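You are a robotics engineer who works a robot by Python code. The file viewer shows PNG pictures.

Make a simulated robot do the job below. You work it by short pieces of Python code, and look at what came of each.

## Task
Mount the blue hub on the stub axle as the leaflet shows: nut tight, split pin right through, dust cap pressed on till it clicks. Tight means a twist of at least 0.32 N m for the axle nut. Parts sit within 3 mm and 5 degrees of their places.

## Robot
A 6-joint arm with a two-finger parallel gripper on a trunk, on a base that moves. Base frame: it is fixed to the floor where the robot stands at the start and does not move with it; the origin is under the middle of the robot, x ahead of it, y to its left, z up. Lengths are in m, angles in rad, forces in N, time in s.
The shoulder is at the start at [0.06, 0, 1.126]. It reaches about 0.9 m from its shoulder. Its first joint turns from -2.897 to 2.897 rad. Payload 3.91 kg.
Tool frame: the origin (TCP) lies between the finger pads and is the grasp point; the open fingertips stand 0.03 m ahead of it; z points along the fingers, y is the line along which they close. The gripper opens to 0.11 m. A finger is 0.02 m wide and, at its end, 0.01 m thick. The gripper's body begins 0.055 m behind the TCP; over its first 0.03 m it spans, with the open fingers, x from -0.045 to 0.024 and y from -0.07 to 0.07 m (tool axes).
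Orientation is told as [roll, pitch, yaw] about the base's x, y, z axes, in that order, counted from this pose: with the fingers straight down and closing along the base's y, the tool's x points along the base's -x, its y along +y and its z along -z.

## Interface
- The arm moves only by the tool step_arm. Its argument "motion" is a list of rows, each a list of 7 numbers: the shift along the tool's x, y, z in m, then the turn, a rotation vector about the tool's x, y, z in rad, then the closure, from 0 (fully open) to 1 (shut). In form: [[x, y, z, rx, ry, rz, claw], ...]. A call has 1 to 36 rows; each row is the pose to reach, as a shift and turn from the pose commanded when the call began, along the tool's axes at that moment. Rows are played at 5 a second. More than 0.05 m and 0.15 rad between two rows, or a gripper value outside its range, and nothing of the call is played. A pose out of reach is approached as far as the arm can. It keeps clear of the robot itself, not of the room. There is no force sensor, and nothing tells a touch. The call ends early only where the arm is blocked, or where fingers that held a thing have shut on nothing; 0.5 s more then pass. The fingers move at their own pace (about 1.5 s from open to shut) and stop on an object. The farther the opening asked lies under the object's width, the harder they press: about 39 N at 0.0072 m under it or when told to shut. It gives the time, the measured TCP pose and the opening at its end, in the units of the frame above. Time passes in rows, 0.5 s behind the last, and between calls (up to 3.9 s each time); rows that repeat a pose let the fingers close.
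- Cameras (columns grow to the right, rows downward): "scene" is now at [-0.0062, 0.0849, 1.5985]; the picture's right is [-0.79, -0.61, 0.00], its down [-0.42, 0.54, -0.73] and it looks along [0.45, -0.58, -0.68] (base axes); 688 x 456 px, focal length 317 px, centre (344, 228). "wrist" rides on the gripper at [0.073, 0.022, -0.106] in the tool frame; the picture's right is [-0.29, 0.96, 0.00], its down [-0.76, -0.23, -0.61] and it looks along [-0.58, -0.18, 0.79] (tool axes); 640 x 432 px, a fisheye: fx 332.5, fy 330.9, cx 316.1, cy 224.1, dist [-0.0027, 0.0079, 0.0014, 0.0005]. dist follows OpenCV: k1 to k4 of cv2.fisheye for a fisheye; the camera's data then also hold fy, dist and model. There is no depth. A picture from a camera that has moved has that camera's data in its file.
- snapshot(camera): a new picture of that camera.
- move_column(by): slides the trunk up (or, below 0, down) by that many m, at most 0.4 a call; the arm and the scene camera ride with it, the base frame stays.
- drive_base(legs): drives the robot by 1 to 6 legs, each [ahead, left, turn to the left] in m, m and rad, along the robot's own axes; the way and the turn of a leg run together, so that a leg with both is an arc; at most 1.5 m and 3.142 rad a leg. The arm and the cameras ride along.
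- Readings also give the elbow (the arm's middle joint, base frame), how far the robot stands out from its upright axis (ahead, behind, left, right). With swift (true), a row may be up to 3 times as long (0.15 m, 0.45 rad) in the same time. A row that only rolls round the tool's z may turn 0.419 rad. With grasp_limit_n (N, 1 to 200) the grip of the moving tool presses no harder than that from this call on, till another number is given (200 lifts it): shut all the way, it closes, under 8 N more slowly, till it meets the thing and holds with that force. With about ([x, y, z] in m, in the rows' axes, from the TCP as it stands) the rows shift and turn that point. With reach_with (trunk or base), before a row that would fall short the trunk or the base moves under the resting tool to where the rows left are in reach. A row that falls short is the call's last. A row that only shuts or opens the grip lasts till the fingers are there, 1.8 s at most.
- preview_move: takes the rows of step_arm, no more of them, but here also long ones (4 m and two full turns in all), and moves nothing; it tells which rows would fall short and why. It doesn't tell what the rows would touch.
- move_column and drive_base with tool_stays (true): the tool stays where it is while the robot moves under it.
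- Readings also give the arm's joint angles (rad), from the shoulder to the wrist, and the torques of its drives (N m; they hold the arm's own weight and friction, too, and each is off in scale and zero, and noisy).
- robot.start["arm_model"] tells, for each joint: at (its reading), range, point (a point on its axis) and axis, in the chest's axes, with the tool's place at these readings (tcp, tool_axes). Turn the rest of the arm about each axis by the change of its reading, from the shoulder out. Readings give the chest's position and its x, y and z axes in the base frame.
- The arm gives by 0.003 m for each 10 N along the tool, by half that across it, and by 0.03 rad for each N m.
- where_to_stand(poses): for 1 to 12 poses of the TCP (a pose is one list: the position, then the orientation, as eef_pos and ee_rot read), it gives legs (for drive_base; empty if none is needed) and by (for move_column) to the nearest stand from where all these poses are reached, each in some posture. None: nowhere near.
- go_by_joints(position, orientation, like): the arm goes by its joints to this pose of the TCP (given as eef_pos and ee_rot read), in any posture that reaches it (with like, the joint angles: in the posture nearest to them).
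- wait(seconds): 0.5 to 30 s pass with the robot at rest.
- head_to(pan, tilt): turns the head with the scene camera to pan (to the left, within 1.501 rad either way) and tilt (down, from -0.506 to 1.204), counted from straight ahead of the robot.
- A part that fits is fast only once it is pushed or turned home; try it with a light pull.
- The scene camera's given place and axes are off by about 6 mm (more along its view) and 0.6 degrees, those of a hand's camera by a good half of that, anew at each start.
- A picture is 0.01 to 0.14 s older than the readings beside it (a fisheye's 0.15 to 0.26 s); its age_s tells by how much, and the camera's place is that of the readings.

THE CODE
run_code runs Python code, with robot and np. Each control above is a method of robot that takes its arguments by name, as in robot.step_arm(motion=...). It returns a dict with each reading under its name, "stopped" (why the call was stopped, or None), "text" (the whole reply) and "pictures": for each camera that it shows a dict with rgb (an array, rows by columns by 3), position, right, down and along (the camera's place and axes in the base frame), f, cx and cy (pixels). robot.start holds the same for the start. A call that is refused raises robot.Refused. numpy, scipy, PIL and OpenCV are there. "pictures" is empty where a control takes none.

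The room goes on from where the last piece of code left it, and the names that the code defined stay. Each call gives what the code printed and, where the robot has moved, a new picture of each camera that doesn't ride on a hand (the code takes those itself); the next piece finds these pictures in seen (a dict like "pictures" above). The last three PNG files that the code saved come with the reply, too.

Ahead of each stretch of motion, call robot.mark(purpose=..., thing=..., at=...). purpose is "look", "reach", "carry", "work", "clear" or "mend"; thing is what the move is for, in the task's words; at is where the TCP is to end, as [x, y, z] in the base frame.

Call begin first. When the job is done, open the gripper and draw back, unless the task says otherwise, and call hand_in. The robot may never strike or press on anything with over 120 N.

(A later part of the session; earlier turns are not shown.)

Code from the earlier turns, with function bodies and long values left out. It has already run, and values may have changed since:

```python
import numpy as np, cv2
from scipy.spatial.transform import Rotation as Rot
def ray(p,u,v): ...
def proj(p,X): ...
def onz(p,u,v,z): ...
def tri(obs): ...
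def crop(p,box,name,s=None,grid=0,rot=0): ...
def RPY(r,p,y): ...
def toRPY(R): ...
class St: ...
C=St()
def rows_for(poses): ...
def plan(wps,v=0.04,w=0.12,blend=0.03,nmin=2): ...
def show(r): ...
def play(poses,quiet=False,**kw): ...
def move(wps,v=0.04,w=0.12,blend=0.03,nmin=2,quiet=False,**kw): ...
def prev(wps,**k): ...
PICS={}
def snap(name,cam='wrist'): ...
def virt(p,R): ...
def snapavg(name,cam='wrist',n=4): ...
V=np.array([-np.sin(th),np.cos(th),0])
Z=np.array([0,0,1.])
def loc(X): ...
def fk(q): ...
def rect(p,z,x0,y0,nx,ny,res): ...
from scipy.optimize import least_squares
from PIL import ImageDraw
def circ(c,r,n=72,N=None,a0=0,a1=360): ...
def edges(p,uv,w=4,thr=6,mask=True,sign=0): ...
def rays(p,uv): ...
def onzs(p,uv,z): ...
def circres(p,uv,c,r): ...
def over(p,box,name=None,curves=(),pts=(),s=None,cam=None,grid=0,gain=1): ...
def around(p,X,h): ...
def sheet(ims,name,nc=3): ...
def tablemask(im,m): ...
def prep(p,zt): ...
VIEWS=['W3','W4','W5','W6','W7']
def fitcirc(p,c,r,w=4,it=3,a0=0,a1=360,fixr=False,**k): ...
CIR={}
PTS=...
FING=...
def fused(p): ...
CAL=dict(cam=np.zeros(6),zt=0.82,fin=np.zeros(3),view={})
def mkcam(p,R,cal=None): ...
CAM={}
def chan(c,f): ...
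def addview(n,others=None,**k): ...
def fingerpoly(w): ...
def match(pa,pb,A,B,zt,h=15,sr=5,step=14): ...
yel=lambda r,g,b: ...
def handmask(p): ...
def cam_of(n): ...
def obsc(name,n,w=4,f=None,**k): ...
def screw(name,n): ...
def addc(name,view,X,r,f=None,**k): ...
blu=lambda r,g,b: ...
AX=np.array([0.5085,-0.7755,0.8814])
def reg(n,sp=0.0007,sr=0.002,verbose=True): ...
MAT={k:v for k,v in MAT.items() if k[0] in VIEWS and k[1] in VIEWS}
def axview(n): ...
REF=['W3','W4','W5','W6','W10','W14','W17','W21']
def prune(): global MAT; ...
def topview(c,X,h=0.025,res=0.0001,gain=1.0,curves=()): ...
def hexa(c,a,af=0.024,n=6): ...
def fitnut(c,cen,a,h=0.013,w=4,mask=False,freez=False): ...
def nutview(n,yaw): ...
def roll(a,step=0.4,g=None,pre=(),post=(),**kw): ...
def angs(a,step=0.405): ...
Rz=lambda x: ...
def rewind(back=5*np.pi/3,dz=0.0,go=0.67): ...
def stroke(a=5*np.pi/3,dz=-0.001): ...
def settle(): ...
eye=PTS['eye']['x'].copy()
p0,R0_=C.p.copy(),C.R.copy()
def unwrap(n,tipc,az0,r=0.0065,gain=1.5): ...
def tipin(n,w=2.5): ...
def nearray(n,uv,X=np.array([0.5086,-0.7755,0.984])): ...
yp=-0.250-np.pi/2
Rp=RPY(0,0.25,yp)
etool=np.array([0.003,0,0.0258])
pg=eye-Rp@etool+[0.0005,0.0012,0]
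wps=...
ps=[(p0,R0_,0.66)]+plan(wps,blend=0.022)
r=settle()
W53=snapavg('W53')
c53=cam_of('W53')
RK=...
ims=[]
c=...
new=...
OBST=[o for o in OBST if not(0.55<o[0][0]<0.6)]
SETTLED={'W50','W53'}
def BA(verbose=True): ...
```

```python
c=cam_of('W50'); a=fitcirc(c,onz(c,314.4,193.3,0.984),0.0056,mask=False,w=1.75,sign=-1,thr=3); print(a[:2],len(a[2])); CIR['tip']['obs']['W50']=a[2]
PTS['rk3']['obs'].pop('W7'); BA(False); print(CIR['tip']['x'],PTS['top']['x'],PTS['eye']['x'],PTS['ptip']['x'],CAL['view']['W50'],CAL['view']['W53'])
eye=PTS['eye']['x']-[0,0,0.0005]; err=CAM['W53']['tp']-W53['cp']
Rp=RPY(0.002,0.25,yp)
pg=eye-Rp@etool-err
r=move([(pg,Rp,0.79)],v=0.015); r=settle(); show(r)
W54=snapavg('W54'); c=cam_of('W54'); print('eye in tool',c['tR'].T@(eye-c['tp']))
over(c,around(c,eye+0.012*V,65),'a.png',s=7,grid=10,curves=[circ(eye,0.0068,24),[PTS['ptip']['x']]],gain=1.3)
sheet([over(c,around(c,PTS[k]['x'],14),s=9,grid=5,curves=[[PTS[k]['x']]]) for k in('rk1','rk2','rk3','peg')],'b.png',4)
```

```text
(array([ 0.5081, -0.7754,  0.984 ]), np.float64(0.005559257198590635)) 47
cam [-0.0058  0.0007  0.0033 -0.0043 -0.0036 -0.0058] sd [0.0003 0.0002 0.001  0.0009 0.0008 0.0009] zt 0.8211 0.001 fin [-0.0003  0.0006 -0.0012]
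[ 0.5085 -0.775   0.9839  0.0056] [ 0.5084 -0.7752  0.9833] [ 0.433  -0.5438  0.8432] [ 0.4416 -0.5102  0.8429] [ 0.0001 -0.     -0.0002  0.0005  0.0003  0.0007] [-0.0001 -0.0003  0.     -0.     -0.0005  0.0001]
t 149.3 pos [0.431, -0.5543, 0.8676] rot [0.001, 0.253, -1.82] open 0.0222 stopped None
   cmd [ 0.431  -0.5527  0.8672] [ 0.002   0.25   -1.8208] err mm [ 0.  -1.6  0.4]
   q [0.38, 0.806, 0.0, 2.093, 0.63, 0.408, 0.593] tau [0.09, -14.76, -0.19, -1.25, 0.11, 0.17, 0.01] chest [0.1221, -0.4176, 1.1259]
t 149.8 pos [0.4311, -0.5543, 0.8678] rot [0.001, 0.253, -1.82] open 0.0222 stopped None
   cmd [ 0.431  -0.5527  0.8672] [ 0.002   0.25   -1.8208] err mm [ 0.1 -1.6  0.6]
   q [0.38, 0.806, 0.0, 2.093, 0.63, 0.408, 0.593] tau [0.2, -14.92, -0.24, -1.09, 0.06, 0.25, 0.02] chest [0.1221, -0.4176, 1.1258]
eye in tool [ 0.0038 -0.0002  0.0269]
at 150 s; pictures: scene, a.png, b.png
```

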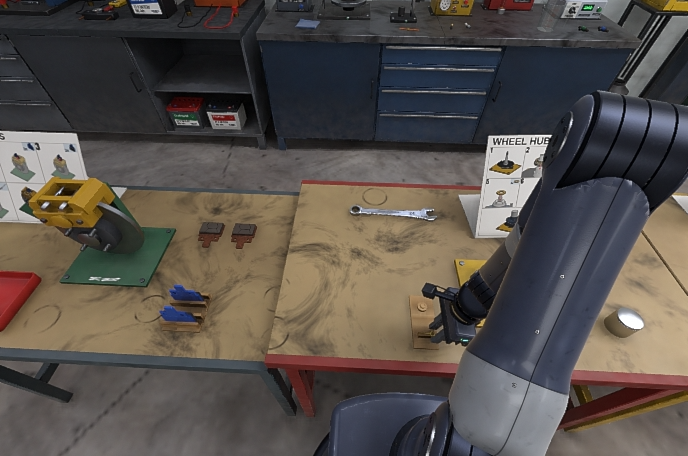

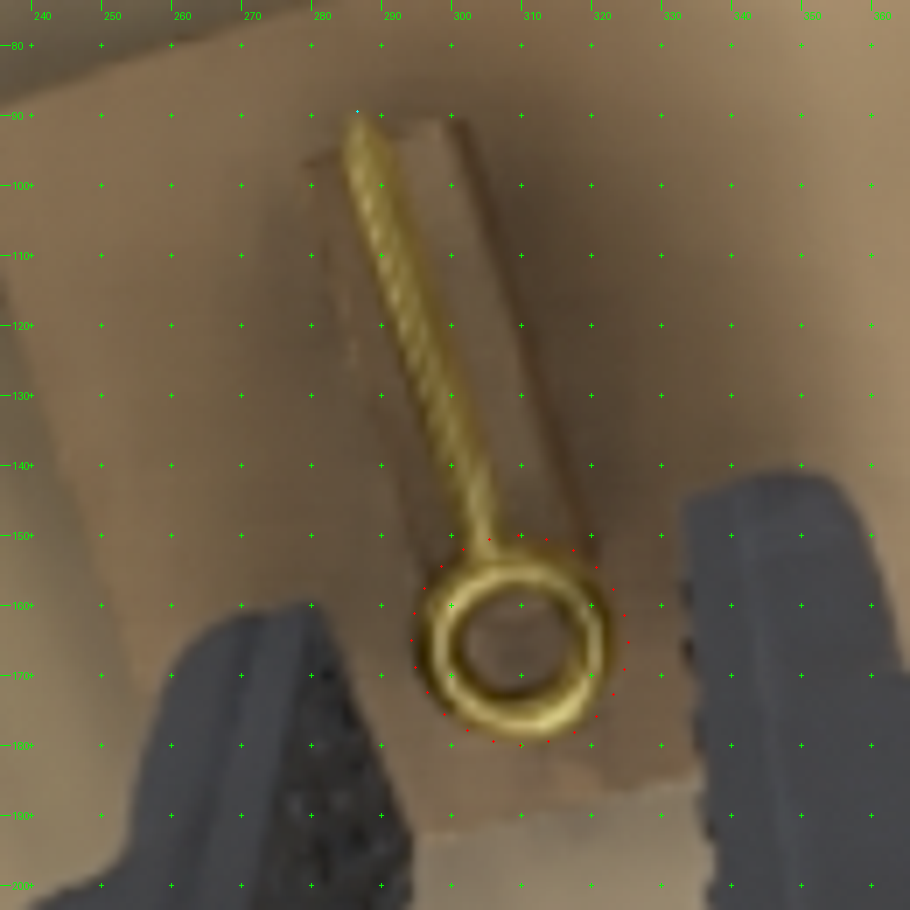

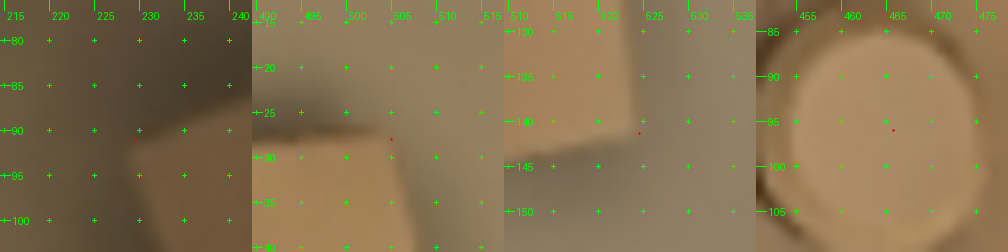

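```python
for k,uv in dict(rk1=(228.2,92.2),rk2=(504.3,27.6),rk3=(523.8,141.5),peg=(464.8,96.8),eye=(309.2,165.8),ptip=(286.3,89.8)).items(): PTS[k]['obs']['W54']=uv
addview('W54'); SETTLED.add('W54'); c=reg('W54',sp=0.0005,sr=0.0012)
et=c['tR'].T@(eye-c['tp']); print(et)
pq=C.p+c['tR']@((et-etool)*[0.5,1,1])
r=play([(pq,C.R,0.79),(pq,C.R,0.83),(pq,C.R,1.0)],grasp_limit_n=25); r=settle(); show(r)
W55=snapavg('W55'); c=cam_of('W55')
over(c,(240,75,370,205),'a.png',s=7,grid=10,curves=[circ(eye,0.0061,24),[PTS['ptip']['x']]],gain=1.3)
sheet([over(c,around(c,PTS[k]['x'],14),s=9,grid=5,curves=[[PTS[k]['x']]]) for k in('rk1','rk2','rk3','peg')],'b.png',4)
```

```text
W54 tcp [ 0.431  -0.5539  0.8677] rpy [ 0.001   0.2531 -1.8189] d [ 0.4  0.1 -0.  -0.1 -0.   0.2] sd [0.1 0.1 0.2 1.2 1.  0.7] n 56 rms 0.61
[ 0.0037 -0.0006  0.0268]
t 150.9 pos [0.429, -0.5541, 0.8666] rot [0.0, 0.253, -1.82] open 0.0122 stopped None
   cmd [ 0.4306 -0.552   0.8662] [ 0.002   0.25   -1.8208] err mm [-1.6 -2.1  0.4]
   q [0.38, 0.808, 0.0, 2.093, 0.63, 0.407, 0.592] tau [0.1, -13.94, -0.26, -1.19, -0.07, 0.29, 0.05] chest [0.1221, -0.4176, 1.1259]
t 151.4 pos [0.429, -0.5541, 0.8666] rot [0.0, 0.253, -1.82] open 0.0122 stopped None
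   cmd [ 0.4306 -0.552   0.8662] [ 0.002   0.25   -1.8208] err mm [-1.6 -2.1  0.4]
   q [0.38, 0.808, 0.0, 2.093, 0.63, 0.407, 0.593] tau [0.21, -14.12, -0.16, -1.02, 0.01, 0.16, 0.02] chest [0.1221, -0.4176, 1.1259]
at 151 s; pictures: scene, a.png, b.png
```

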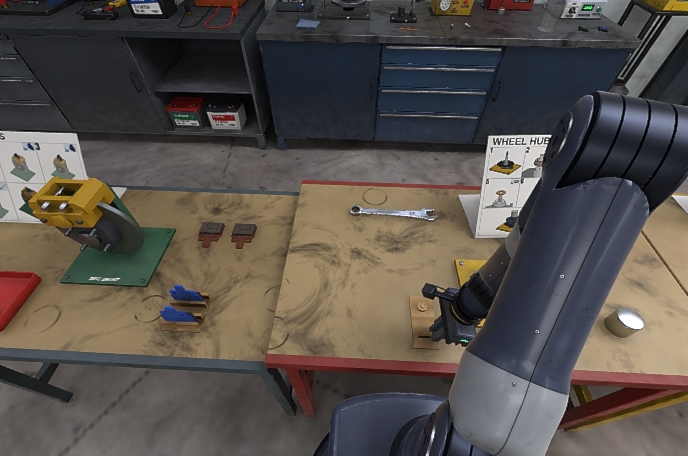

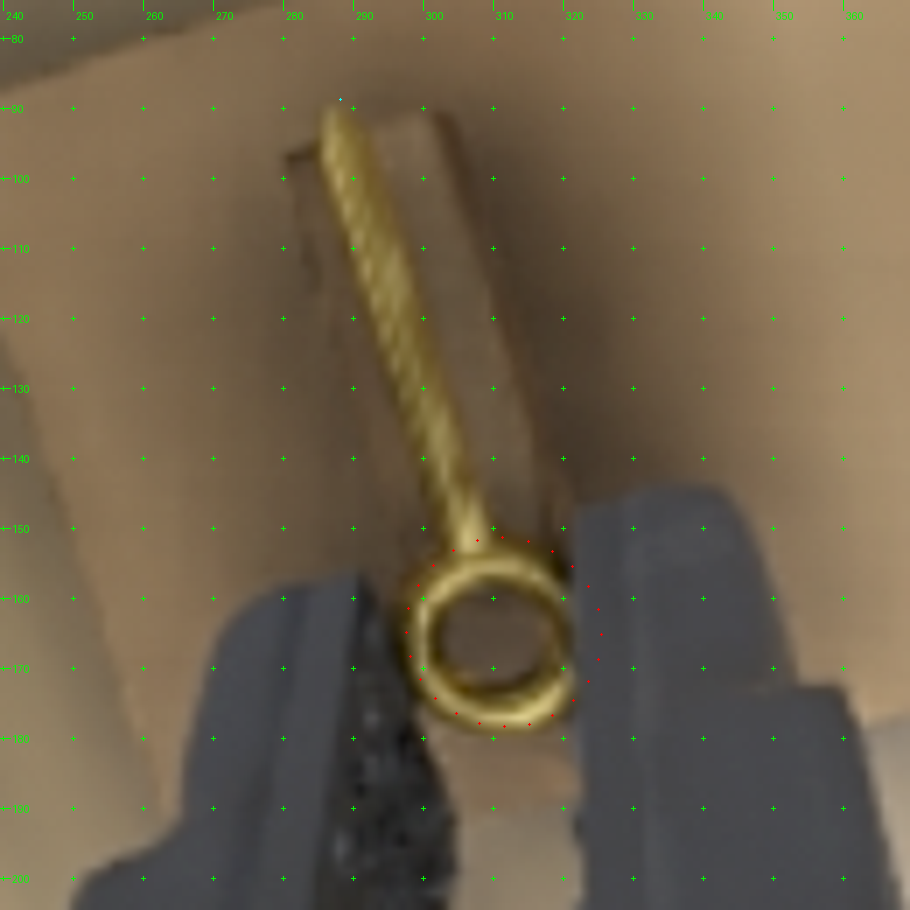

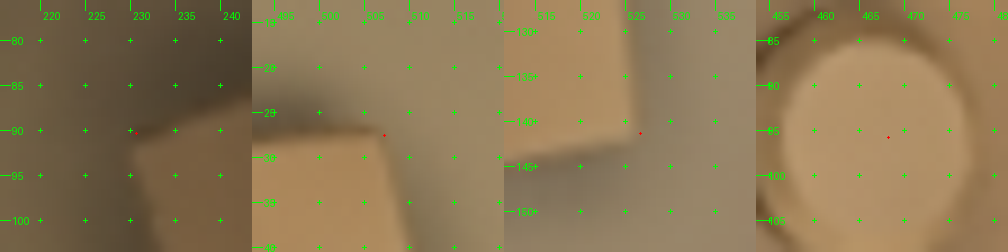

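```python
for k,uv in dict(rk1=(230,91.3),rk2=(506.8,27.5),rk3=(525.7,141.8),peg=(467,96.6)).items(): PTS[k]['obs']['W55']=uv
addview('W55'); SETTLED.add('W55'); BA(False); c=cam_of('W55')
zp=PTS['eye']['x'][2]-0.0004; print(PTS['eye']['x'],PTS['ptip']['x'],CIR['tip']['x'],PTS['top']['x'])
Pe,Pt=onz(c,310.3,166.2,zp),onz(c,286.8,89.3,zp)
eT,tT=c['tR'].T@(Pe-c['tp']),c['tR'].T@(Pt-c['tp']); upT=c['tR'].T@Z
d=Pt-Pe; print(eT,tT,np.linalg.norm(d),np.arctan2(d[1],d[0]))
f=PTS['FL']['x']-PTS['FR']['x']+PTS['NL']['x']-PTS['NR']['x']; g=PTS['FL']['x']+PTS['FR']['x']-PTS['NL']['x']-PTS['NR']['x']
azv=(np.arctan2(f[1],f[0])+np.arctan2(g[1],g[0])+np.pi/2)/2; print(azv)
HV=np.array([np.cos(azv),np.sin(azv),0]); HU=np.cross(HV,Z)
HOLE=CIR['tip']['x'][:3]-[0,0,0.0078]
Ri=Rot.from_rotvec([0,0,azv-np.arctan2(d[1],d[0])]).as_matrix()@C.R
pi_=HOLE-0.0125*HV-Ri@tT+[0.0003,0.0012,0]
robot.mark(purpose='carry',thing='split pin',at=list(map(float,pi_)))
r=move([(C.p+[0,0,0.11],None,None),(np.r_[0.455,-0.70,1.045],Ri,None),(pi_+[0,0,0.042],Ri,None),(pi_,Ri,None)],blend=0.06); r=settle(); show(r)
def pinview(n):
    p=snapavg(n); c=cam_of(n); p['held']=cv2.convexHull(proj(c,np.vstack([circ([*AX[:2],0.91],0.078,24),circ([*AX[:2],0.99],0.03,12)])).astype(np.int32))[:,0]
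    SETTLED.add(n); addview(n,others=REF+['W50']); c=reg(n,sp=0.0005,sr=0.0012)
    t=fitcirc(c,CIR['tip']['x'][:3],0.0056,mask=False,w=2,thr=3); print('tip circle',t[:2],len(t[2]))
    for nm,X in(('eye',eT),('tip',tT)):
        D=c['tp']+c['tR']@X-HOLE; print(nm,'along,side,up mm',(np.array([D@HV,D@HU,D[2]])*1000).round(2))
    return c
c=pinview('W56')
over(c,(220,20,380,200),'a.png',s=6,grid=10,gain=1.3,curves=[[c['tp']+c['tR']@eT,c['tp']+c['tR']@tT],circ(CIR['tip']['x'][:3],0.0056),HOLE+np.outer(np.arange(-0.05,0.03,0.002),HV)]);
```

```text
cam [-0.0056  0.0007  0.0033 -0.0044 -0.0035 -0.0059] sd [0.0003 0.0002 0.0009 0.0008 0.0008 0.0008] zt 0.8211 0.001 fin [-0.0003  0.0007 -0.001 ]
[ 0.4329 -0.5437  0.8432] [ 0.4415 -0.5102  0.8429] [ 0.5083 -0.7751  0.9839  0.0056] [ 0.5083 -0.7752  0.9834]
[0.0038 0.0001 0.0261] [0.0377 0.0001 0.0349] 0.03501220228621993 1.3228959260517135
1.3231504741486704
t 155.1 pos [0.494, -0.8314, 1.001] rot [0.0, 0.253, -1.82] open 0.0122 stopped None
   cmd [ 0.4943 -0.8297  1.0006] [ 0.002   0.25   -1.8205] err mm [-0.3 -1.7  0.4]
   q [0.731, 0.867, 0.0, 1.194, 0.197, 1.257, 0.764] tau [0.14, -21.06, -0.17, -6.33, 0.19, 0.18, 0.02] chest [0.1221, -0.4182, 1.1258]
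t 155.6 pos [0.494, -0.8313, 1.0009] rot [0.0, 0.253, -1.82] open 0.0122 stopped None
   cmd [ 0.4943 -0.8297  1.0006] [ 0.002   0.25   -1.8205] err mm [-0.3 -1.6  0.3]
   q [0.731, 0.867, 0.0, 1.194, 0.197, 1.257, 0.764] tau [0.26, -20.48, -0.32, -6.62, 0.19, 0.21, 0.02] chest [0.1221, -0.4183, 1.1258]
W56 tcp [ 0.4941 -0.8312  1.0006] rpy [-0.0007  0.2533 -1.8191] d [-0.3  0.  -0.1  0.   0.5 -0.1] sd [0.3 0.3 0.5 1.1 1.1 1.1] n 40 rms 0.26
tip circle (array([ 0.5079, -0.7759,  0.9839]), np.float64(0.0055155737989566085)) 44
eye along,side,up mm [-47.65  -0.04   0.23]
tip along,side,up mm [-12.63  -0.02   0.23]
at 156 s; pictures: scene, a.png
```

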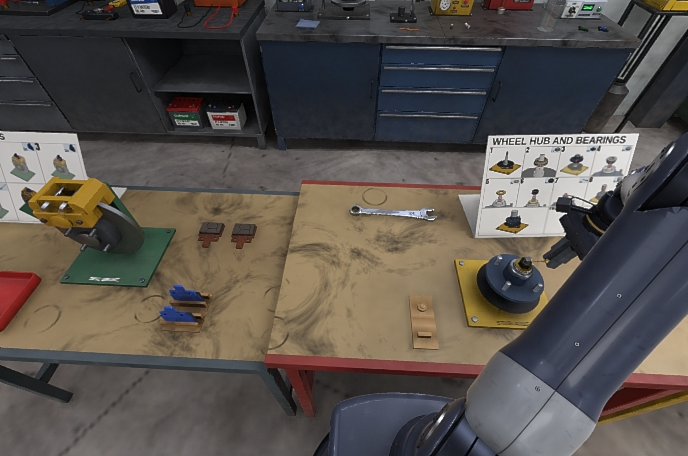

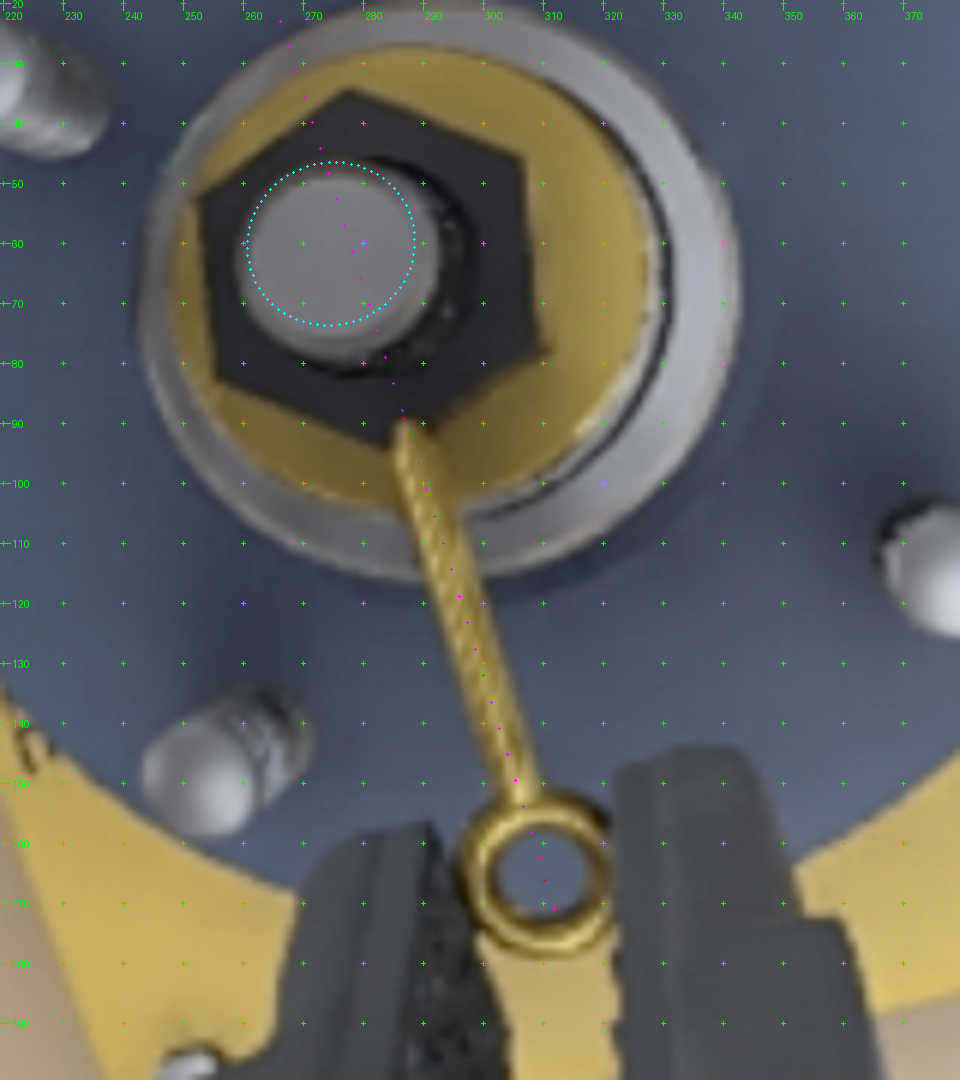

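```python
robot.mark(purpose='work',thing='split pin',at=list(map(float,C.p+0.034*HV)))
r=move([(C.p+0.011*HV-0.0001*HU-[0,0,0.0001],None,None)],v=0.003); r=settle(); show(r)
c=pinview('W57')
over(c,(220,20,380,200),'a.png',s=6,grid=10,gain=1.3,curves=[[c['tp']+c['tR']@eT,c['tp']+c['tR']@tT],circ(CIR['tip']['x'][:3],0.0056),HOLE+np.outer(np.arange(-0.05,0.03,0.002),HV)]);
```

```text
t 157.0 pos [0.4972, -0.8187, 1.0007] rot [-0.001, 0.252, -1.819] open 0.0122 stopped None
   cmd [ 0.4969 -0.819   1.0005] [ 0.002   0.25   -1.8205] err mm [0.3 0.3 0.2]
   q [0.717, 0.85, 0.0, 1.227, 0.201, 1.239, 0.773] tau [0.35, -20.81, -0.18, -6.47, 0.21, 0.2, -0.01] chest [0.1221, -0.4182, 1.1258]
t 157.5 pos [0.497, -0.8189, 1.0008] rot [0.001, 0.252, -1.819] open 0.0122 stopped None
   cmd [ 0.4969 -0.819   1.0005] [ 0.002   0.25   -1.8205] err mm [0.1 0.1 0.3]
   q [0.717, 0.85, 0.0, 1.227, 0.201, 1.239, 0.773] tau [0.15, -20.5, -0.23, -6.45, 0.2, 0.2, 0.01] chest [0.1221, -0.4182, 1.1258]
W57 tcp [ 0.4964 -0.8201  1.0006] rpy [-0.0007  0.2528 -1.8192] d [-0.5 -0.3 -0.  -0.4  0.5 -0.5] sd [0.3 0.3 0.5 1.1 1.1 1.2] n 32 rms 0.35
tip circle (array([ 0.508 , -0.7755,  0.9839]), np.float64(0.005513152516891788)) 33
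eye along,side,up mm [-36.4   -0.52   0.19]
tip along,side,up mm [-1.38 -0.49  0.17]
at 158 s; pictures: scene, a.png
```

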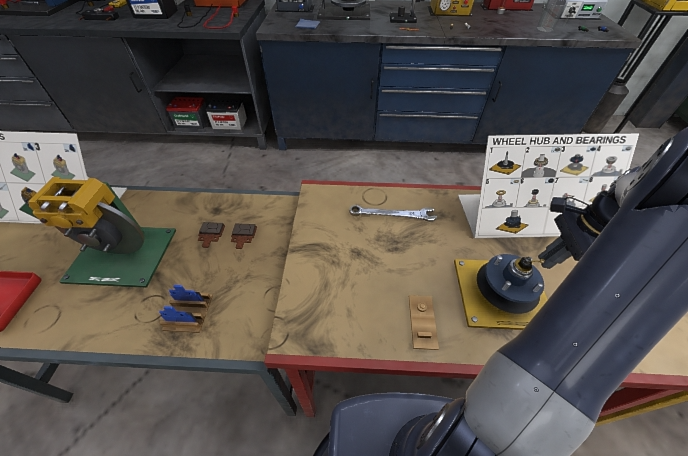

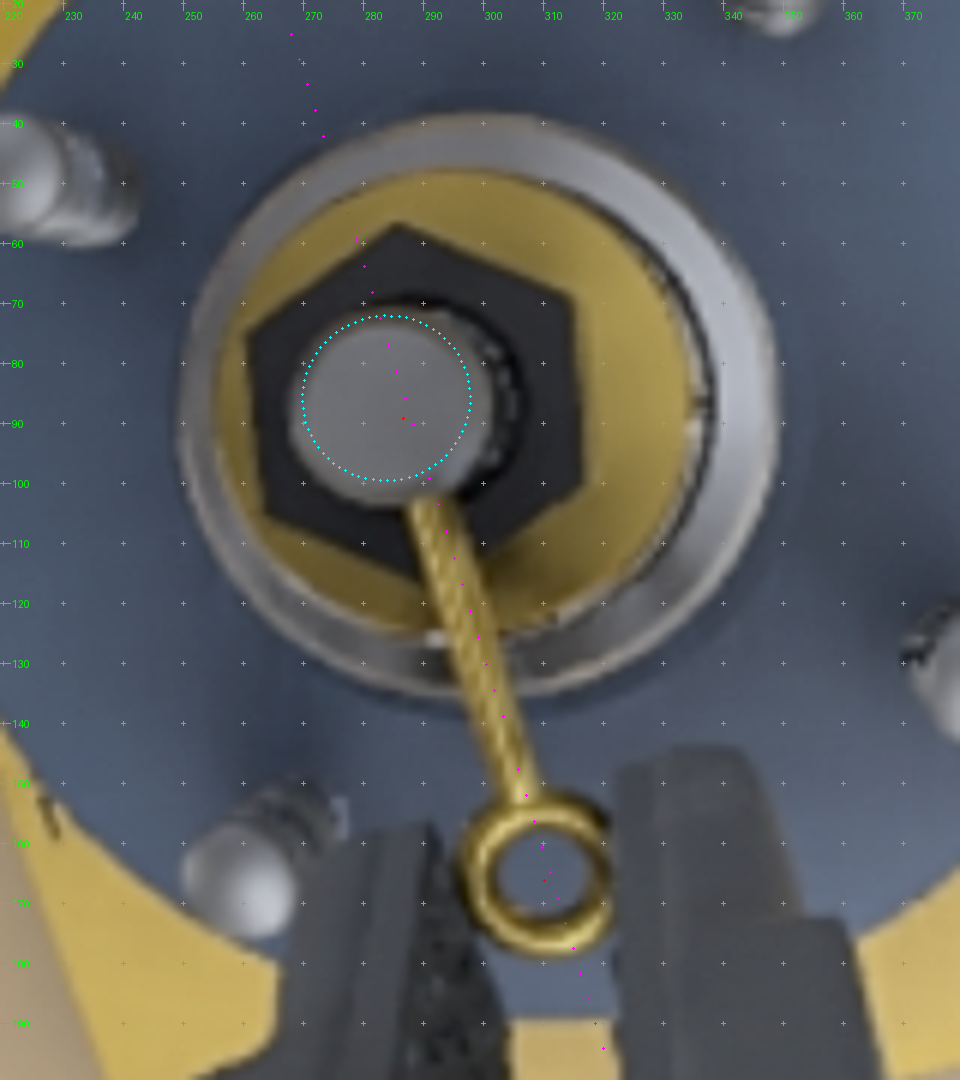

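```python
r=move([(C.p+0.0232*HV+0.0002*HU,None,None)],v=0.004); r=settle(); show(r)
c=pinview('W58')
over(c,(220,50,380,220),'a.png',s=6,grid=10,gain=1.3,curves=[[c['tp']+c['tR']@eT,c['tp']+c['tR']@tT],circ(CIR['tip']['x'][:3],0.0056)]);
```

```text
t 159.6 pos [0.5023, -0.7974, 1.001] rot [-0.001, 0.252, -1.819] open 0.0122 stopped None
   cmd [ 0.5028 -0.7966  1.0005] [ 0.002   0.25   -1.8205] err mm [-0.5 -0.8  0.5]
   q [0.682, 0.817, 0.0, 1.29, 0.209, 1.204, 0.799] tau [0.27, -20.19, -0.36, -6.08, 0.29, 0.13, -0.04] chest [0.1221, -0.4182, 1.1258]
t 160.1 pos [0.5022, -0.7975, 1.001] rot [0.001, 0.252, -1.819] open 0.0122 stopped None
   cmd [ 0.5028 -0.7966  1.0005] [ 0.002   0.25   -1.8205] err mm [-0.6 -0.9  0.5]
   q [0.682, 0.817, 0.0, 1.29, 0.209, 1.203, 0.799] tau [0.3, -19.82, -0.39, -6.32, 0.19, 0.22, 0.03] chest [0.1221, -0.4182, 1.1258]
W58 tcp [ 0.5024 -0.7977  1.0007] rpy [-0.0009  0.2527 -1.8193] d [-0.5 -0.2 -0.1 -0.2  0.5 -0.4] sd [0.4 0.4 0.5 1.1 1.1 1.2] n 18 rms 0.42
tip circle (array([ 0.5083, -0.7756,  0.9839]), np.float64(0.00677179617925418)) 51
eye along,side,up mm [-13.18  -0.18   0.24]
tip along,side,up mm [21.84 -0.16  0.22]
at 160 s; pictures: scene, a.png
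```

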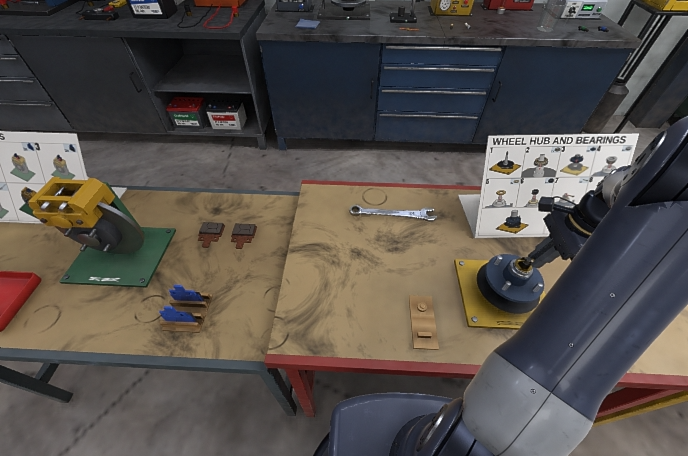

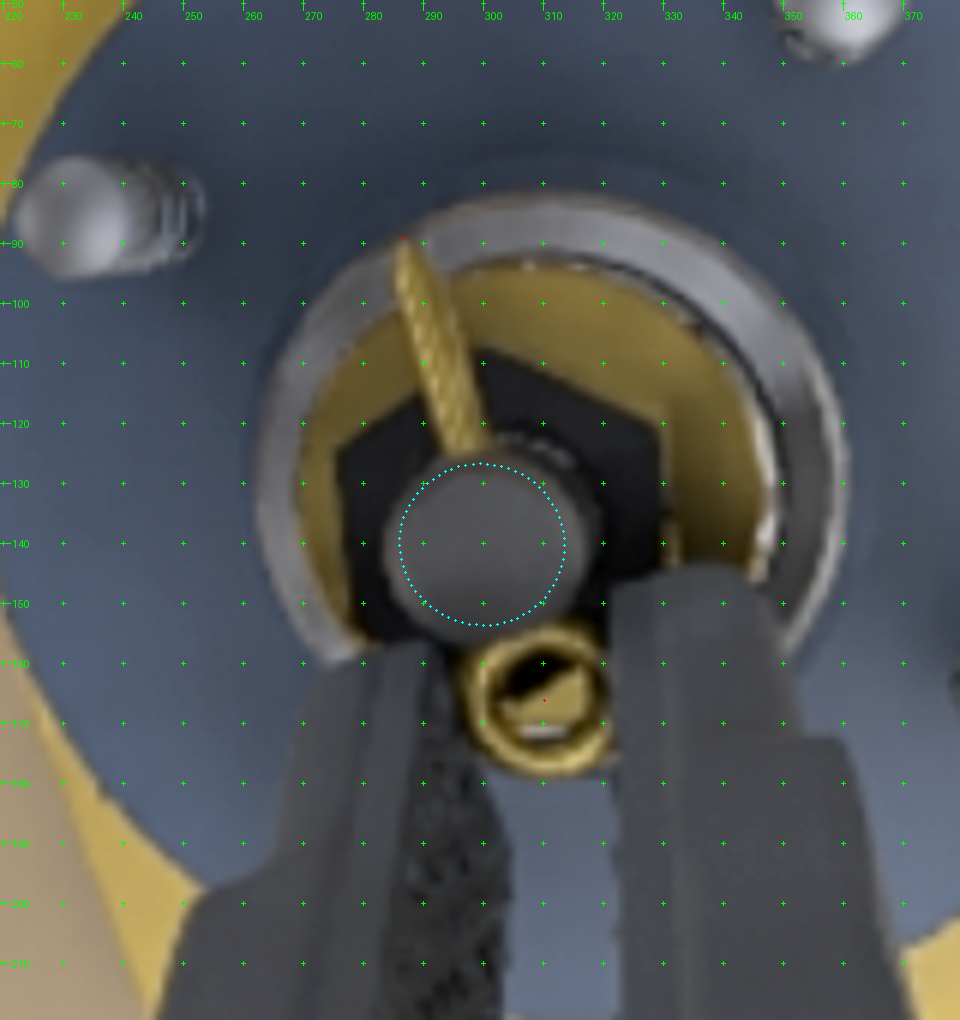

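```python
r=move([(C.p+0.0015*HV,None,None)],v=0.004); r=settle(); show(r)
c=pinview('W59')
sheet([over(PICS[n],(260,75,350,190),s=7,grid=10,gain=1.3) for n in('W58','W59')],'a.png')
```

```text
t 160.7 pos [0.502, -0.797, 1.001] rot [0.001, 0.25, -1.819] open 0.0122 stopped None
   cmd [ 0.5031 -0.7951  1.0005] [ 0.002   0.25   -1.8205] err mm [-1.1 -1.9  0.5]
   q [0.682, 0.813, 0.0, 1.295, 0.209, 1.199, 0.799] tau [-0.33, -19.93, -0.27, -5.28, 0.34, 0.44, -0.01] chest [0.1221, -0.4183, 1.1259]
t 161.2 pos [0.502, -0.7969, 1.001] rot [0.001, 0.25, -1.819] open 0.0122 stopped None
   cmd [ 0.5031 -0.7951  1.0005] [ 0.002   0.25   -1.8205] err mm [-1.1 -1.8  0.5]
   q [0.682, 0.813, 0.0, 1.295, 0.209, 1.199, 0.799] tau [-0.31, -19.29, -0.16, -5.37, 0.31, 0.61, -0.01] chest [0.1221, -0.4184, 1.1258]
W59 tcp [ 0.502  -0.7971  1.0009] rpy [ 0.0001  0.2508 -1.8192] d [-0.3 -0.  -0.1  0.   0.4 -0.2] sd [0.4 0.4 0.5 1.1 1.1 1.1] n 20 rms 0.34
tip circle (array([ 0.5081, -0.7753,  0.9839]), np.float64(0.006723213522598599)) 43
eye along,side,up mm [-12.7   -0.65   0.43]
tip along,side,up mm [22.31 -0.62  0.34]
at 161 s; pictures: scene, a.png
```

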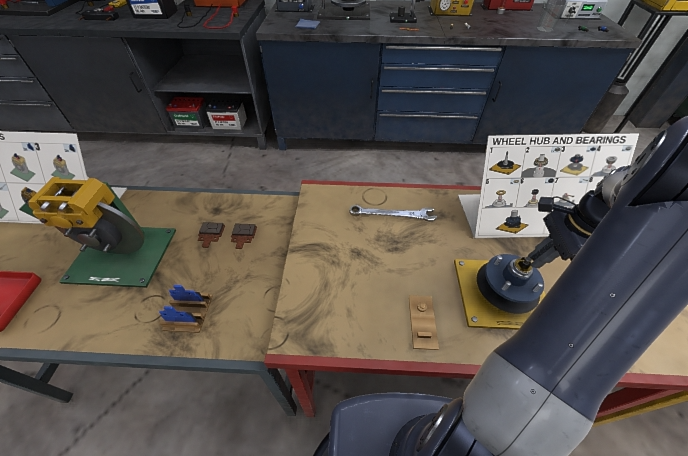

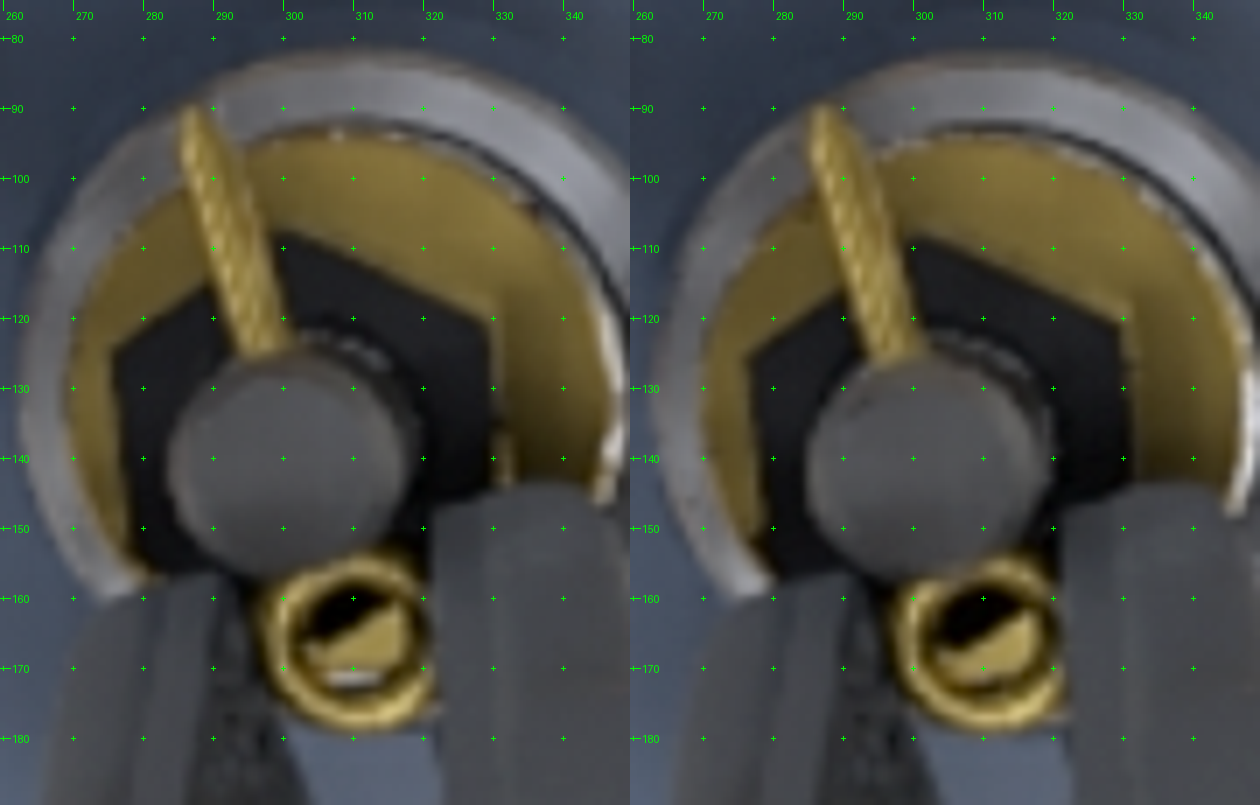

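```python
r=move([(C.p+0.0025*HV+0.0003*HU,None,None)],v=0.004); r=settle(); show(r)
c=pinview('W60')
r=move([(C.p-0.0048*HV-0.0002*HU,None,None)],v=0.004); r=settle(); show(r)
c=pinview('W61')
sheet([over(PICS[n],(260,75,350,190),s=6,grid=10,gain=1.3) for n in('W59','W60','W61')],'a.png')
```

```text
t 161.8 pos [0.5035, -0.7957, 1.0008] rot [0.001, 0.249, -1.817] open 0.0122 stopped None
   cmd [ 0.504  -0.7928  1.0005] [ 0.002   0.25   -1.8205] err mm [-0.5 -2.9  0.3]
   q [0.679, 0.812, 0.0, 1.299, 0.206, 1.196, 0.803] tau [-2.45, -19.82, -0.26, -5.18, 1.06, 1.17, 0.04] chest [0.1201, -0.4191, 1.1266]
t 162.3 pos [0.5035, -0.7957, 1.0008] rot [0.001, 0.247, -1.817] open 0.0122 stopped None
   cmd [ 0.504  -0.7928  1.0005] [ 0.002   0.25   -1.8205] err mm [-0.5 -2.9  0.3]
   q [0.679, 0.812, 0.0, 1.299, 0.206, 1.196, 0.805] tau [-2.3, -19.62, -0.31, -4.91, 1.2, 1.18, 0.01] chest [0.1201, -0.4191, 1.1266]
W60 tcp [ 0.5024 -0.7967  1.001 ] rpy [-0.0003  0.2464 -1.8198] d [-0.2 -0.7  0.2 -0.8  0.1 -0.6] sd [0.3 0.4 0.5 1.2 1.1 1.2] n 20 rms 0.5
tip circle (array([ 0.5082, -0.7753,  0.9839]), np.float64(0.006752764527588291)) 46
eye along,side,up mm [-12.35  -0.34   0.51]
tip along,side,up mm [22.66 -0.29  0.26]
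t 163.1 pos [0.5029, -0.7972, 1.001] rot [-0.001, 0.255, -1.818] open 0.0122 stopped None
   cmd [ 0.5027 -0.7974  1.0005] [ 0.002   0.25   -1.8205] err mm [0.2 0.2 0.5]
   q [0.684, 0.817, 0.0, 1.288, 0.209, 1.206, 0.798] tau [0.47, -19.58, -0.16, -6.61, 0.26, 0.2, -0.03] chest [0.1219, -0.4167, 1.1262]
t 163.6 pos [0.5028, -0.7976, 1.001] rot [-0.001, 0.253, -1.818] open 0.0122 stopped None
   cmd [ 0.5027 -0.7974  1.0005] [ 0.002   0.25   -1.8205] err mm [ 0.1 -0.2  0.5]
   q [0.684, 0.817, 0.0, 1.288, 0.209, 1.206, 0.798] tau [0.17, -20.06, -0.14, -6.35, 0.18, 0.17, 0.01] chest [0.1219, -0.4167, 1.1261]
W61 tcp [ 0.5019 -0.7983  1.0012] rpy [-0.0013  0.2528 -1.819 ] d [-0.5 -0.2 -0.1 -0.1  0.6 -0.4] sd [0.4 0.4 0.5 1.1 1.2 1.2] n 20 rms 0.41
tip circle (array([ 0.5084, -0.7755,  0.9839]), np.float64(0.006714297358517294)) 36
eye along,side,up mm [-13.92  -0.47   0.75]
tip along,side,up mm [21.09 -0.46  0.73]
at 164 s; pictures: scene, a.png
```

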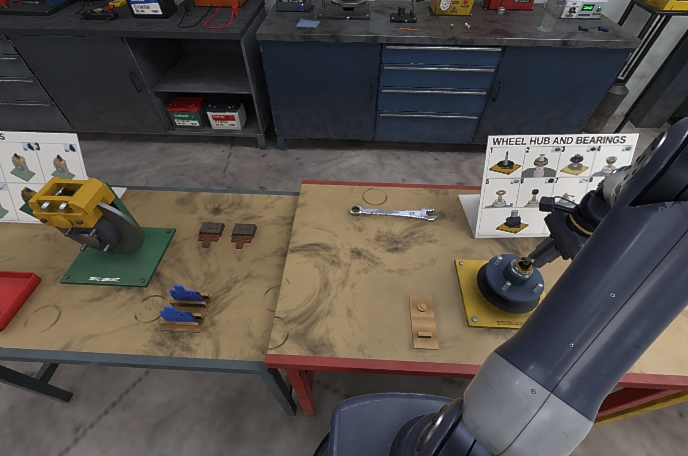

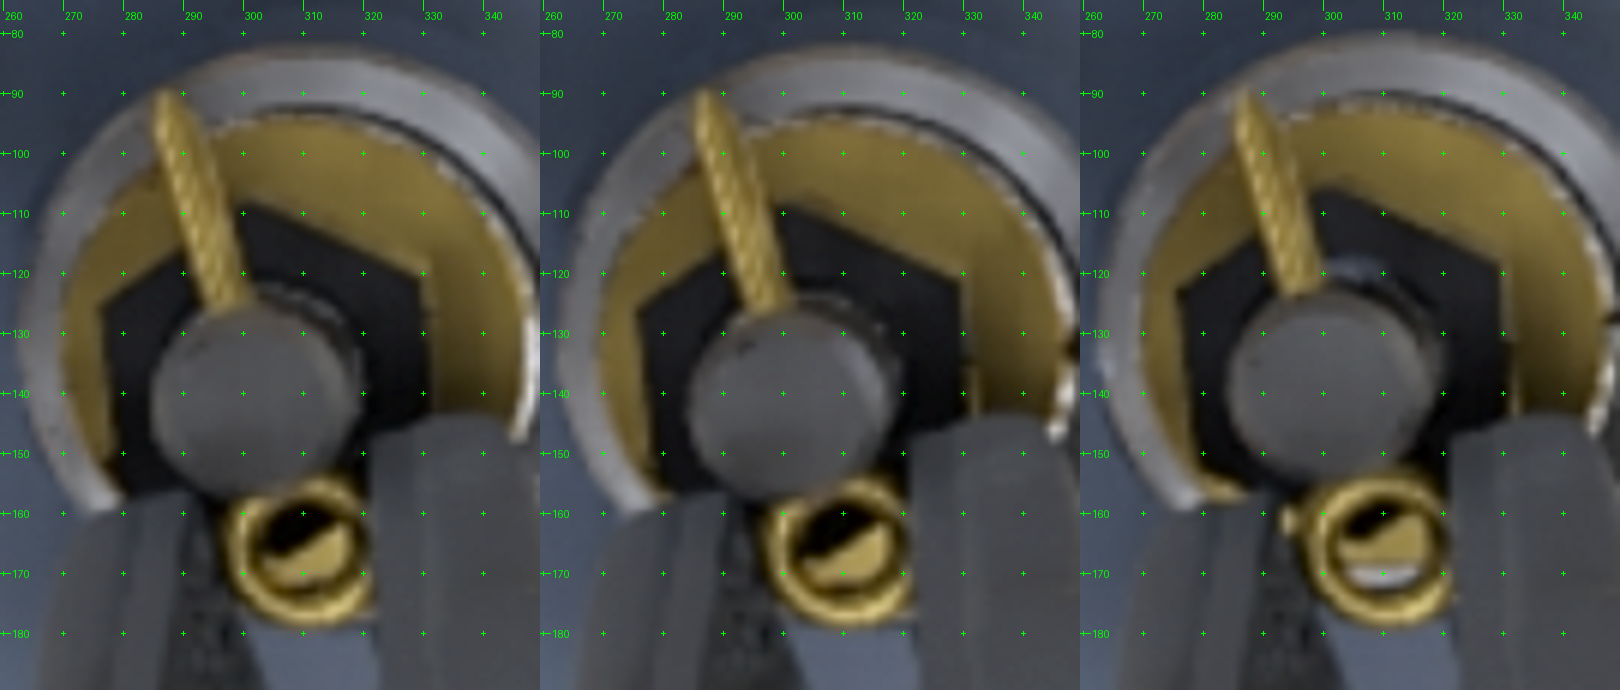

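```python
r=move([(C.p+0.0013*HV+0.0001*HU-[0,0,0.0005],None,None)],v=0.004); r=settle()
c=pinview('W62')
robot.mark(purpose='clear',thing='split pin',at=list(map(float,C.p+[0,-0.02,0.03])))
r=play([(C.p,C.R,0.8)]); r=settle()
c=pinview('W63')
sheet([over(PICS[n],(255,75,355,195),s=7,grid=10,gain=1.3) for n in('W62','W63')],'a.png')
capc,e=tri([(cam_of('W4'),80,28),(cam_of('W17'),68,109.5)]); print(capc,e)
capc=np.array([0.360,-0.997,0.88])
sheet([over(cam_of(n),around(cam_of(n),capc-[0,0,0.03],45),s=5,grid=10,curves=[circ(capc,0.028,36),circ([*capc[:2],0.8211],0.028,36)]) for n in('W4','W17','W21','W32','W39','W56')],'b.png')
```

```text
t 164.3 pos [0.5026, -0.7979, 1.0002] rot [-0.001, 0.253, -1.818] open 0.0122 stopped None
   cmd [ 0.5031 -0.7961  1.    ] [ 0.002   0.25   -1.8205] err mm [-0.5 -1.8  0.2]
   q [0.682, 0.817, 0.0, 1.288, 0.209, 1.204, 0.799] tau [-0.01, -19.59, -0.15, -6.44, 0.19, 0.14, 0.08] chest [0.1219, -0.4168, 1.1261]
W62 tcp [ 0.5026 -0.7981  1.0006] rpy [-0.0008  0.253  -1.8186] d [-0.6 -0.4 -0.  -0.4  0.5 -0.7] sd [0.4 0.4 0.5 1.1 1.2 1.2] n 18 rms 0.5
tip circle (array([ 0.5083, -0.7756,  0.9839]), np.float64(0.006777453770761967)) 53
eye along,side,up mm [-13.48   0.16   0.19]
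tip along,side,up mm [21.53  0.16  0.18]
t 165.4 pos [0.5037, -0.7976, 1.002] rot [-0.001, 0.253, -1.818] open 0.0221 stopped None
   cmd [ 0.5031 -0.7961  1.    ] [ 0.002   0.25   -1.8205] err mm [ 0.6 -1.5  2. ]
   q [0.682, 0.815, 0.0, 1.29, 0.209, 1.204, 0.799] tau [0.1, -19.82, -0.12, -6.28, 0.18, 0.19, 0.03] chest [0.1219, -0.4167, 1.1261]
W63 tcp [ 0.5027 -0.7976  1.0012] rpy [-0.0024  0.2528 -1.8188] d [-0.8  0.3 -0.4  0.5  1.  -0.1] sd [0.4 0.4 0.5 1.1 1.3 1.1] n 20 rms 0.57
tip circle (array([ 0.5084, -0.7758,  0.9839]), np.float64(0.006750569202738817)) 49
eye along,side,up mm [-13.07   0.05   0.8 ]
tip along,side,up mm [21.94  0.04  0.78]
[ 0.3678 -1.0106  0.8685] [9.212720931663234e-05, 9.212720931666186e-05]
at 166 s; pictures: scene, a.png, b.png
```

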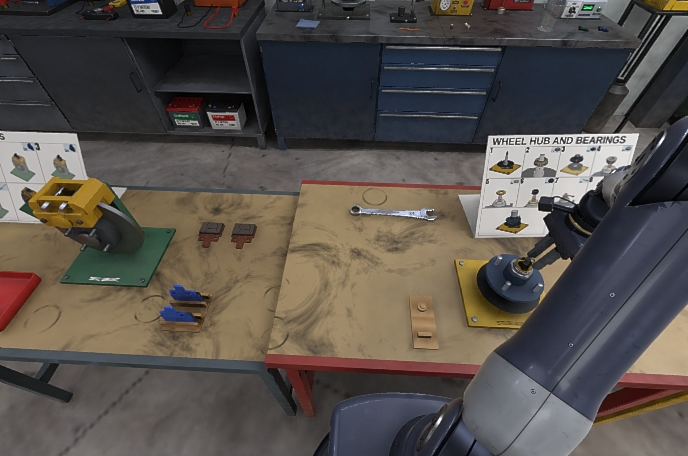

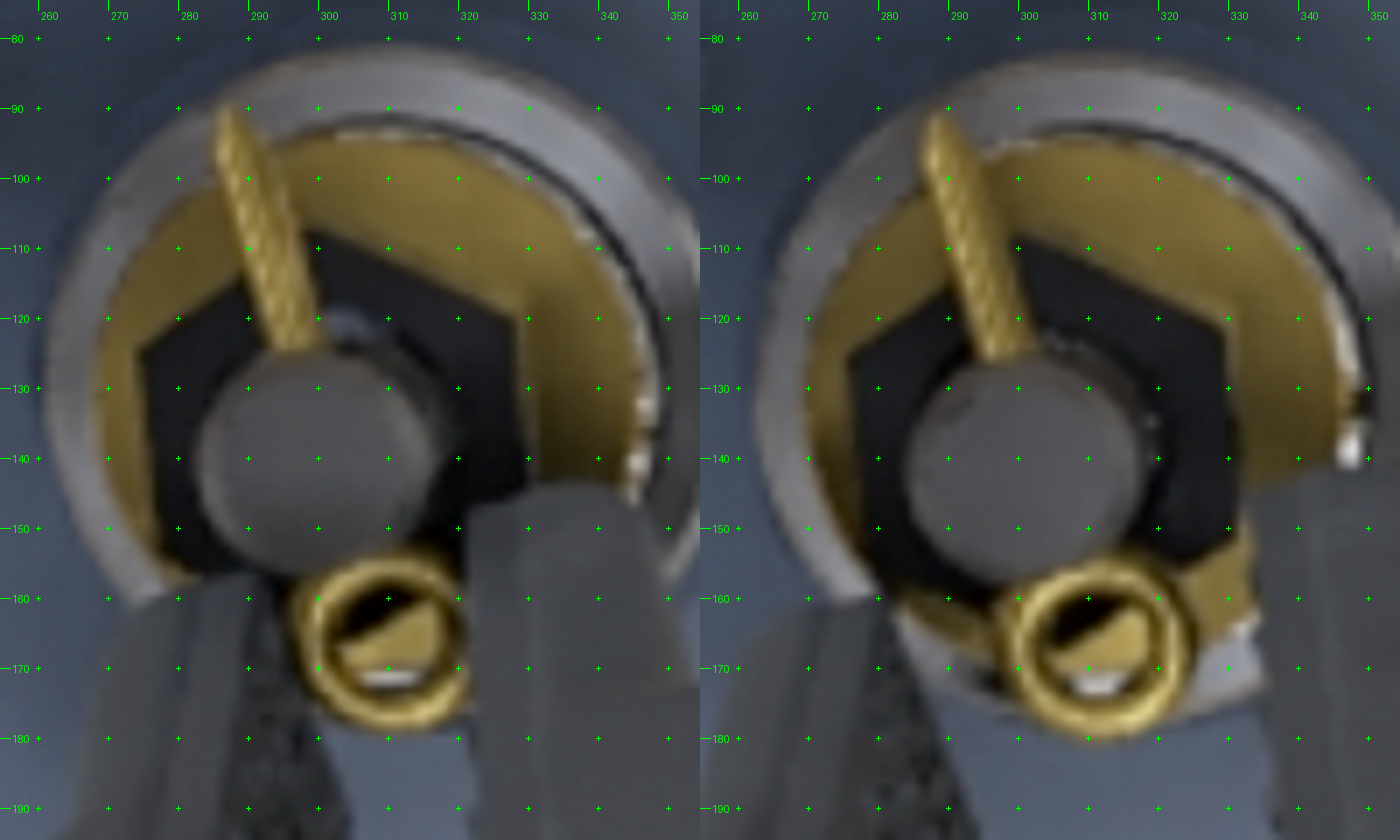

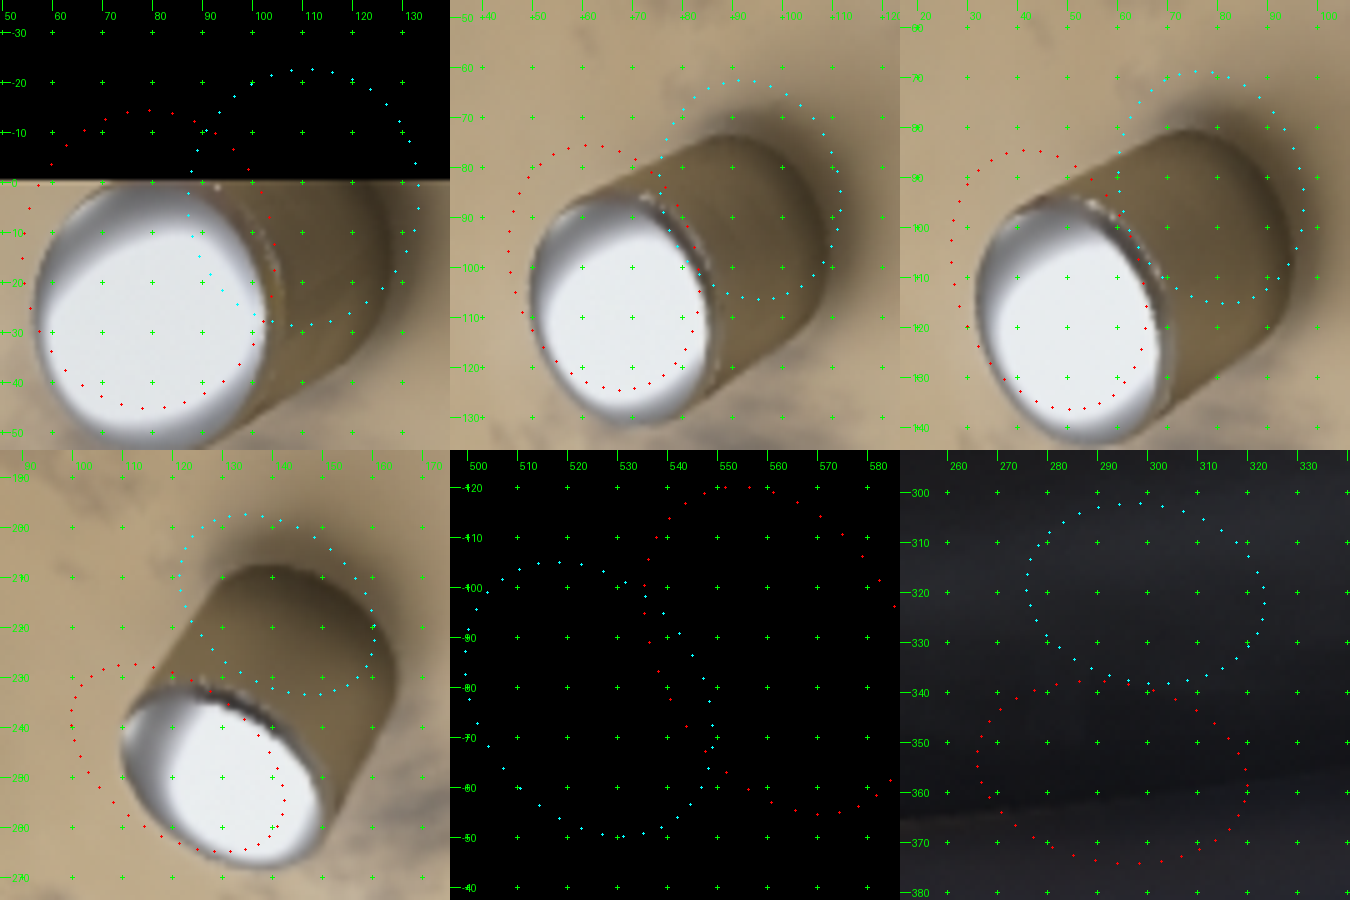

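```python
def hulld(H,E):
    T=np.roll(H,-1,0)-H; T/=np.linalg.norm(T,axis=1)[:,None]; N=np.c_[T[:,1],-T[:,0]]; N*=np.sign(np.sum(N*(H-H.mean(0)),1))[:,None]
    return np.max(np.einsum('ijk,jk->ij',E[:,None]-H[None],N),1)
def capH(c,x,zb=0.8211):
    P=proj(c,np.vstack([circ([x[0],x[1],zb],x[3],60),circ([x[0],x[1],x[2]-0.001],x[3],60),circ(x[:3],x[3]-0.001,60)])); return P[cv2.convexHull(P.astype(np.float32),returnPoints=False)[:,0]]
def resample(H,n=70):
    H=np.vstack([H,H[:1]]); s_=np.r_[0,np.cumsum(np.linalg.norm(np.diff(H,axis=0),axis=1))]; t=np.linspace(0,s_[-1],n,endpoint=False); return np.c_[np.interp(t,s_,H[:,0]),np.interp(t,s_,H[:,1])]
def fitcap(ns,x,w=4):
    cs=[cam_of(n) for n in ns]
    for c in cs: c.pop('held',None)
    for it in range(3):
        Es=[edges(c,resample(capH(c,x)),w=w if it==0 else 2.5) for c in cs]
        so=least_squares(lambda y:np.concatenate([hulld(capH(c,y),E) for c,E in zip(cs,Es)]),x,x_scale=1e-3,loss='cauchy',f_scale=0.4); x=so.x
    return x,np.median(abs(so.fun))
xc,e=fitcap(['W4','W17','W21','W32'],np.array([0.368,-1.008,0.870,0.0275])); print(xc,e)
robot.mark(purpose='reach',thing='dust cap',at=[float(xc[0]),float(xc[1]),0.865])
Rc_=Rot.from_rotvec([0,-0.002,0]).as_matrix()@RPY(0,0,-1.3)
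r=move([(C.p-0.02*HV+[0,0,0.022],None,0.76),(np.r_[xc[0]+0.03,xc[1]+0.045,0.99],RPY(0,0.05,-1.42),0.36),(np.r_[xc[:2],0.93]+[0,0.0012,0],Rc_,0.3)],blend=0.04); r=settle()
W64=snapavg('W64'); addview('W64',others=REF); c=reg('W64',sp=0.0005,sr=0.0012)
xc,e=fitcap(['W4','W17','W21','W32','W64'],xc); print(xc,e)
over(c,(180,20,460,260),'a.png',s=4,curves=[circ(xc[:3],xc[3]),circ([*xc[:2],0.8211],xc[3])]);
```

```text
[ 0.3674 -1.0097  0.8683  0.0285] 0.16329418586788597
t 168.3 pos [0.3666, -1.0088, 0.9301] rot [0.002, 0.0, -1.302] open 0.0758 stopped None
   cmd [ 0.3674 -1.0085  0.93  ] [ 0.0019 -0.0005 -1.3   ] err mm [-0.8 -0.3  0.1]
   q [1.012, 1.129, 0.0, 0.89, 0.002, 1.122, 0.047] tau [-0.16, -24.72, -0.15, -6.76, -0.07, -0.1, 0.05] chest [0.122, -0.4192, 1.1255]
W64 tcp [ 0.3667 -1.0089  0.9304] rpy [ 0.0004 -0.0002 -1.3035] d [-0.6 -0.4  0.9 -0.4  0.1 -0.4] sd [0.2 0.3 0.3 1.1 1.  0.8] n 70 rms 0.46
[ 0.3675 -1.0097  0.8684  0.0285] 0.19256670519242391
at 169 s; pictures: scene, a.png
```

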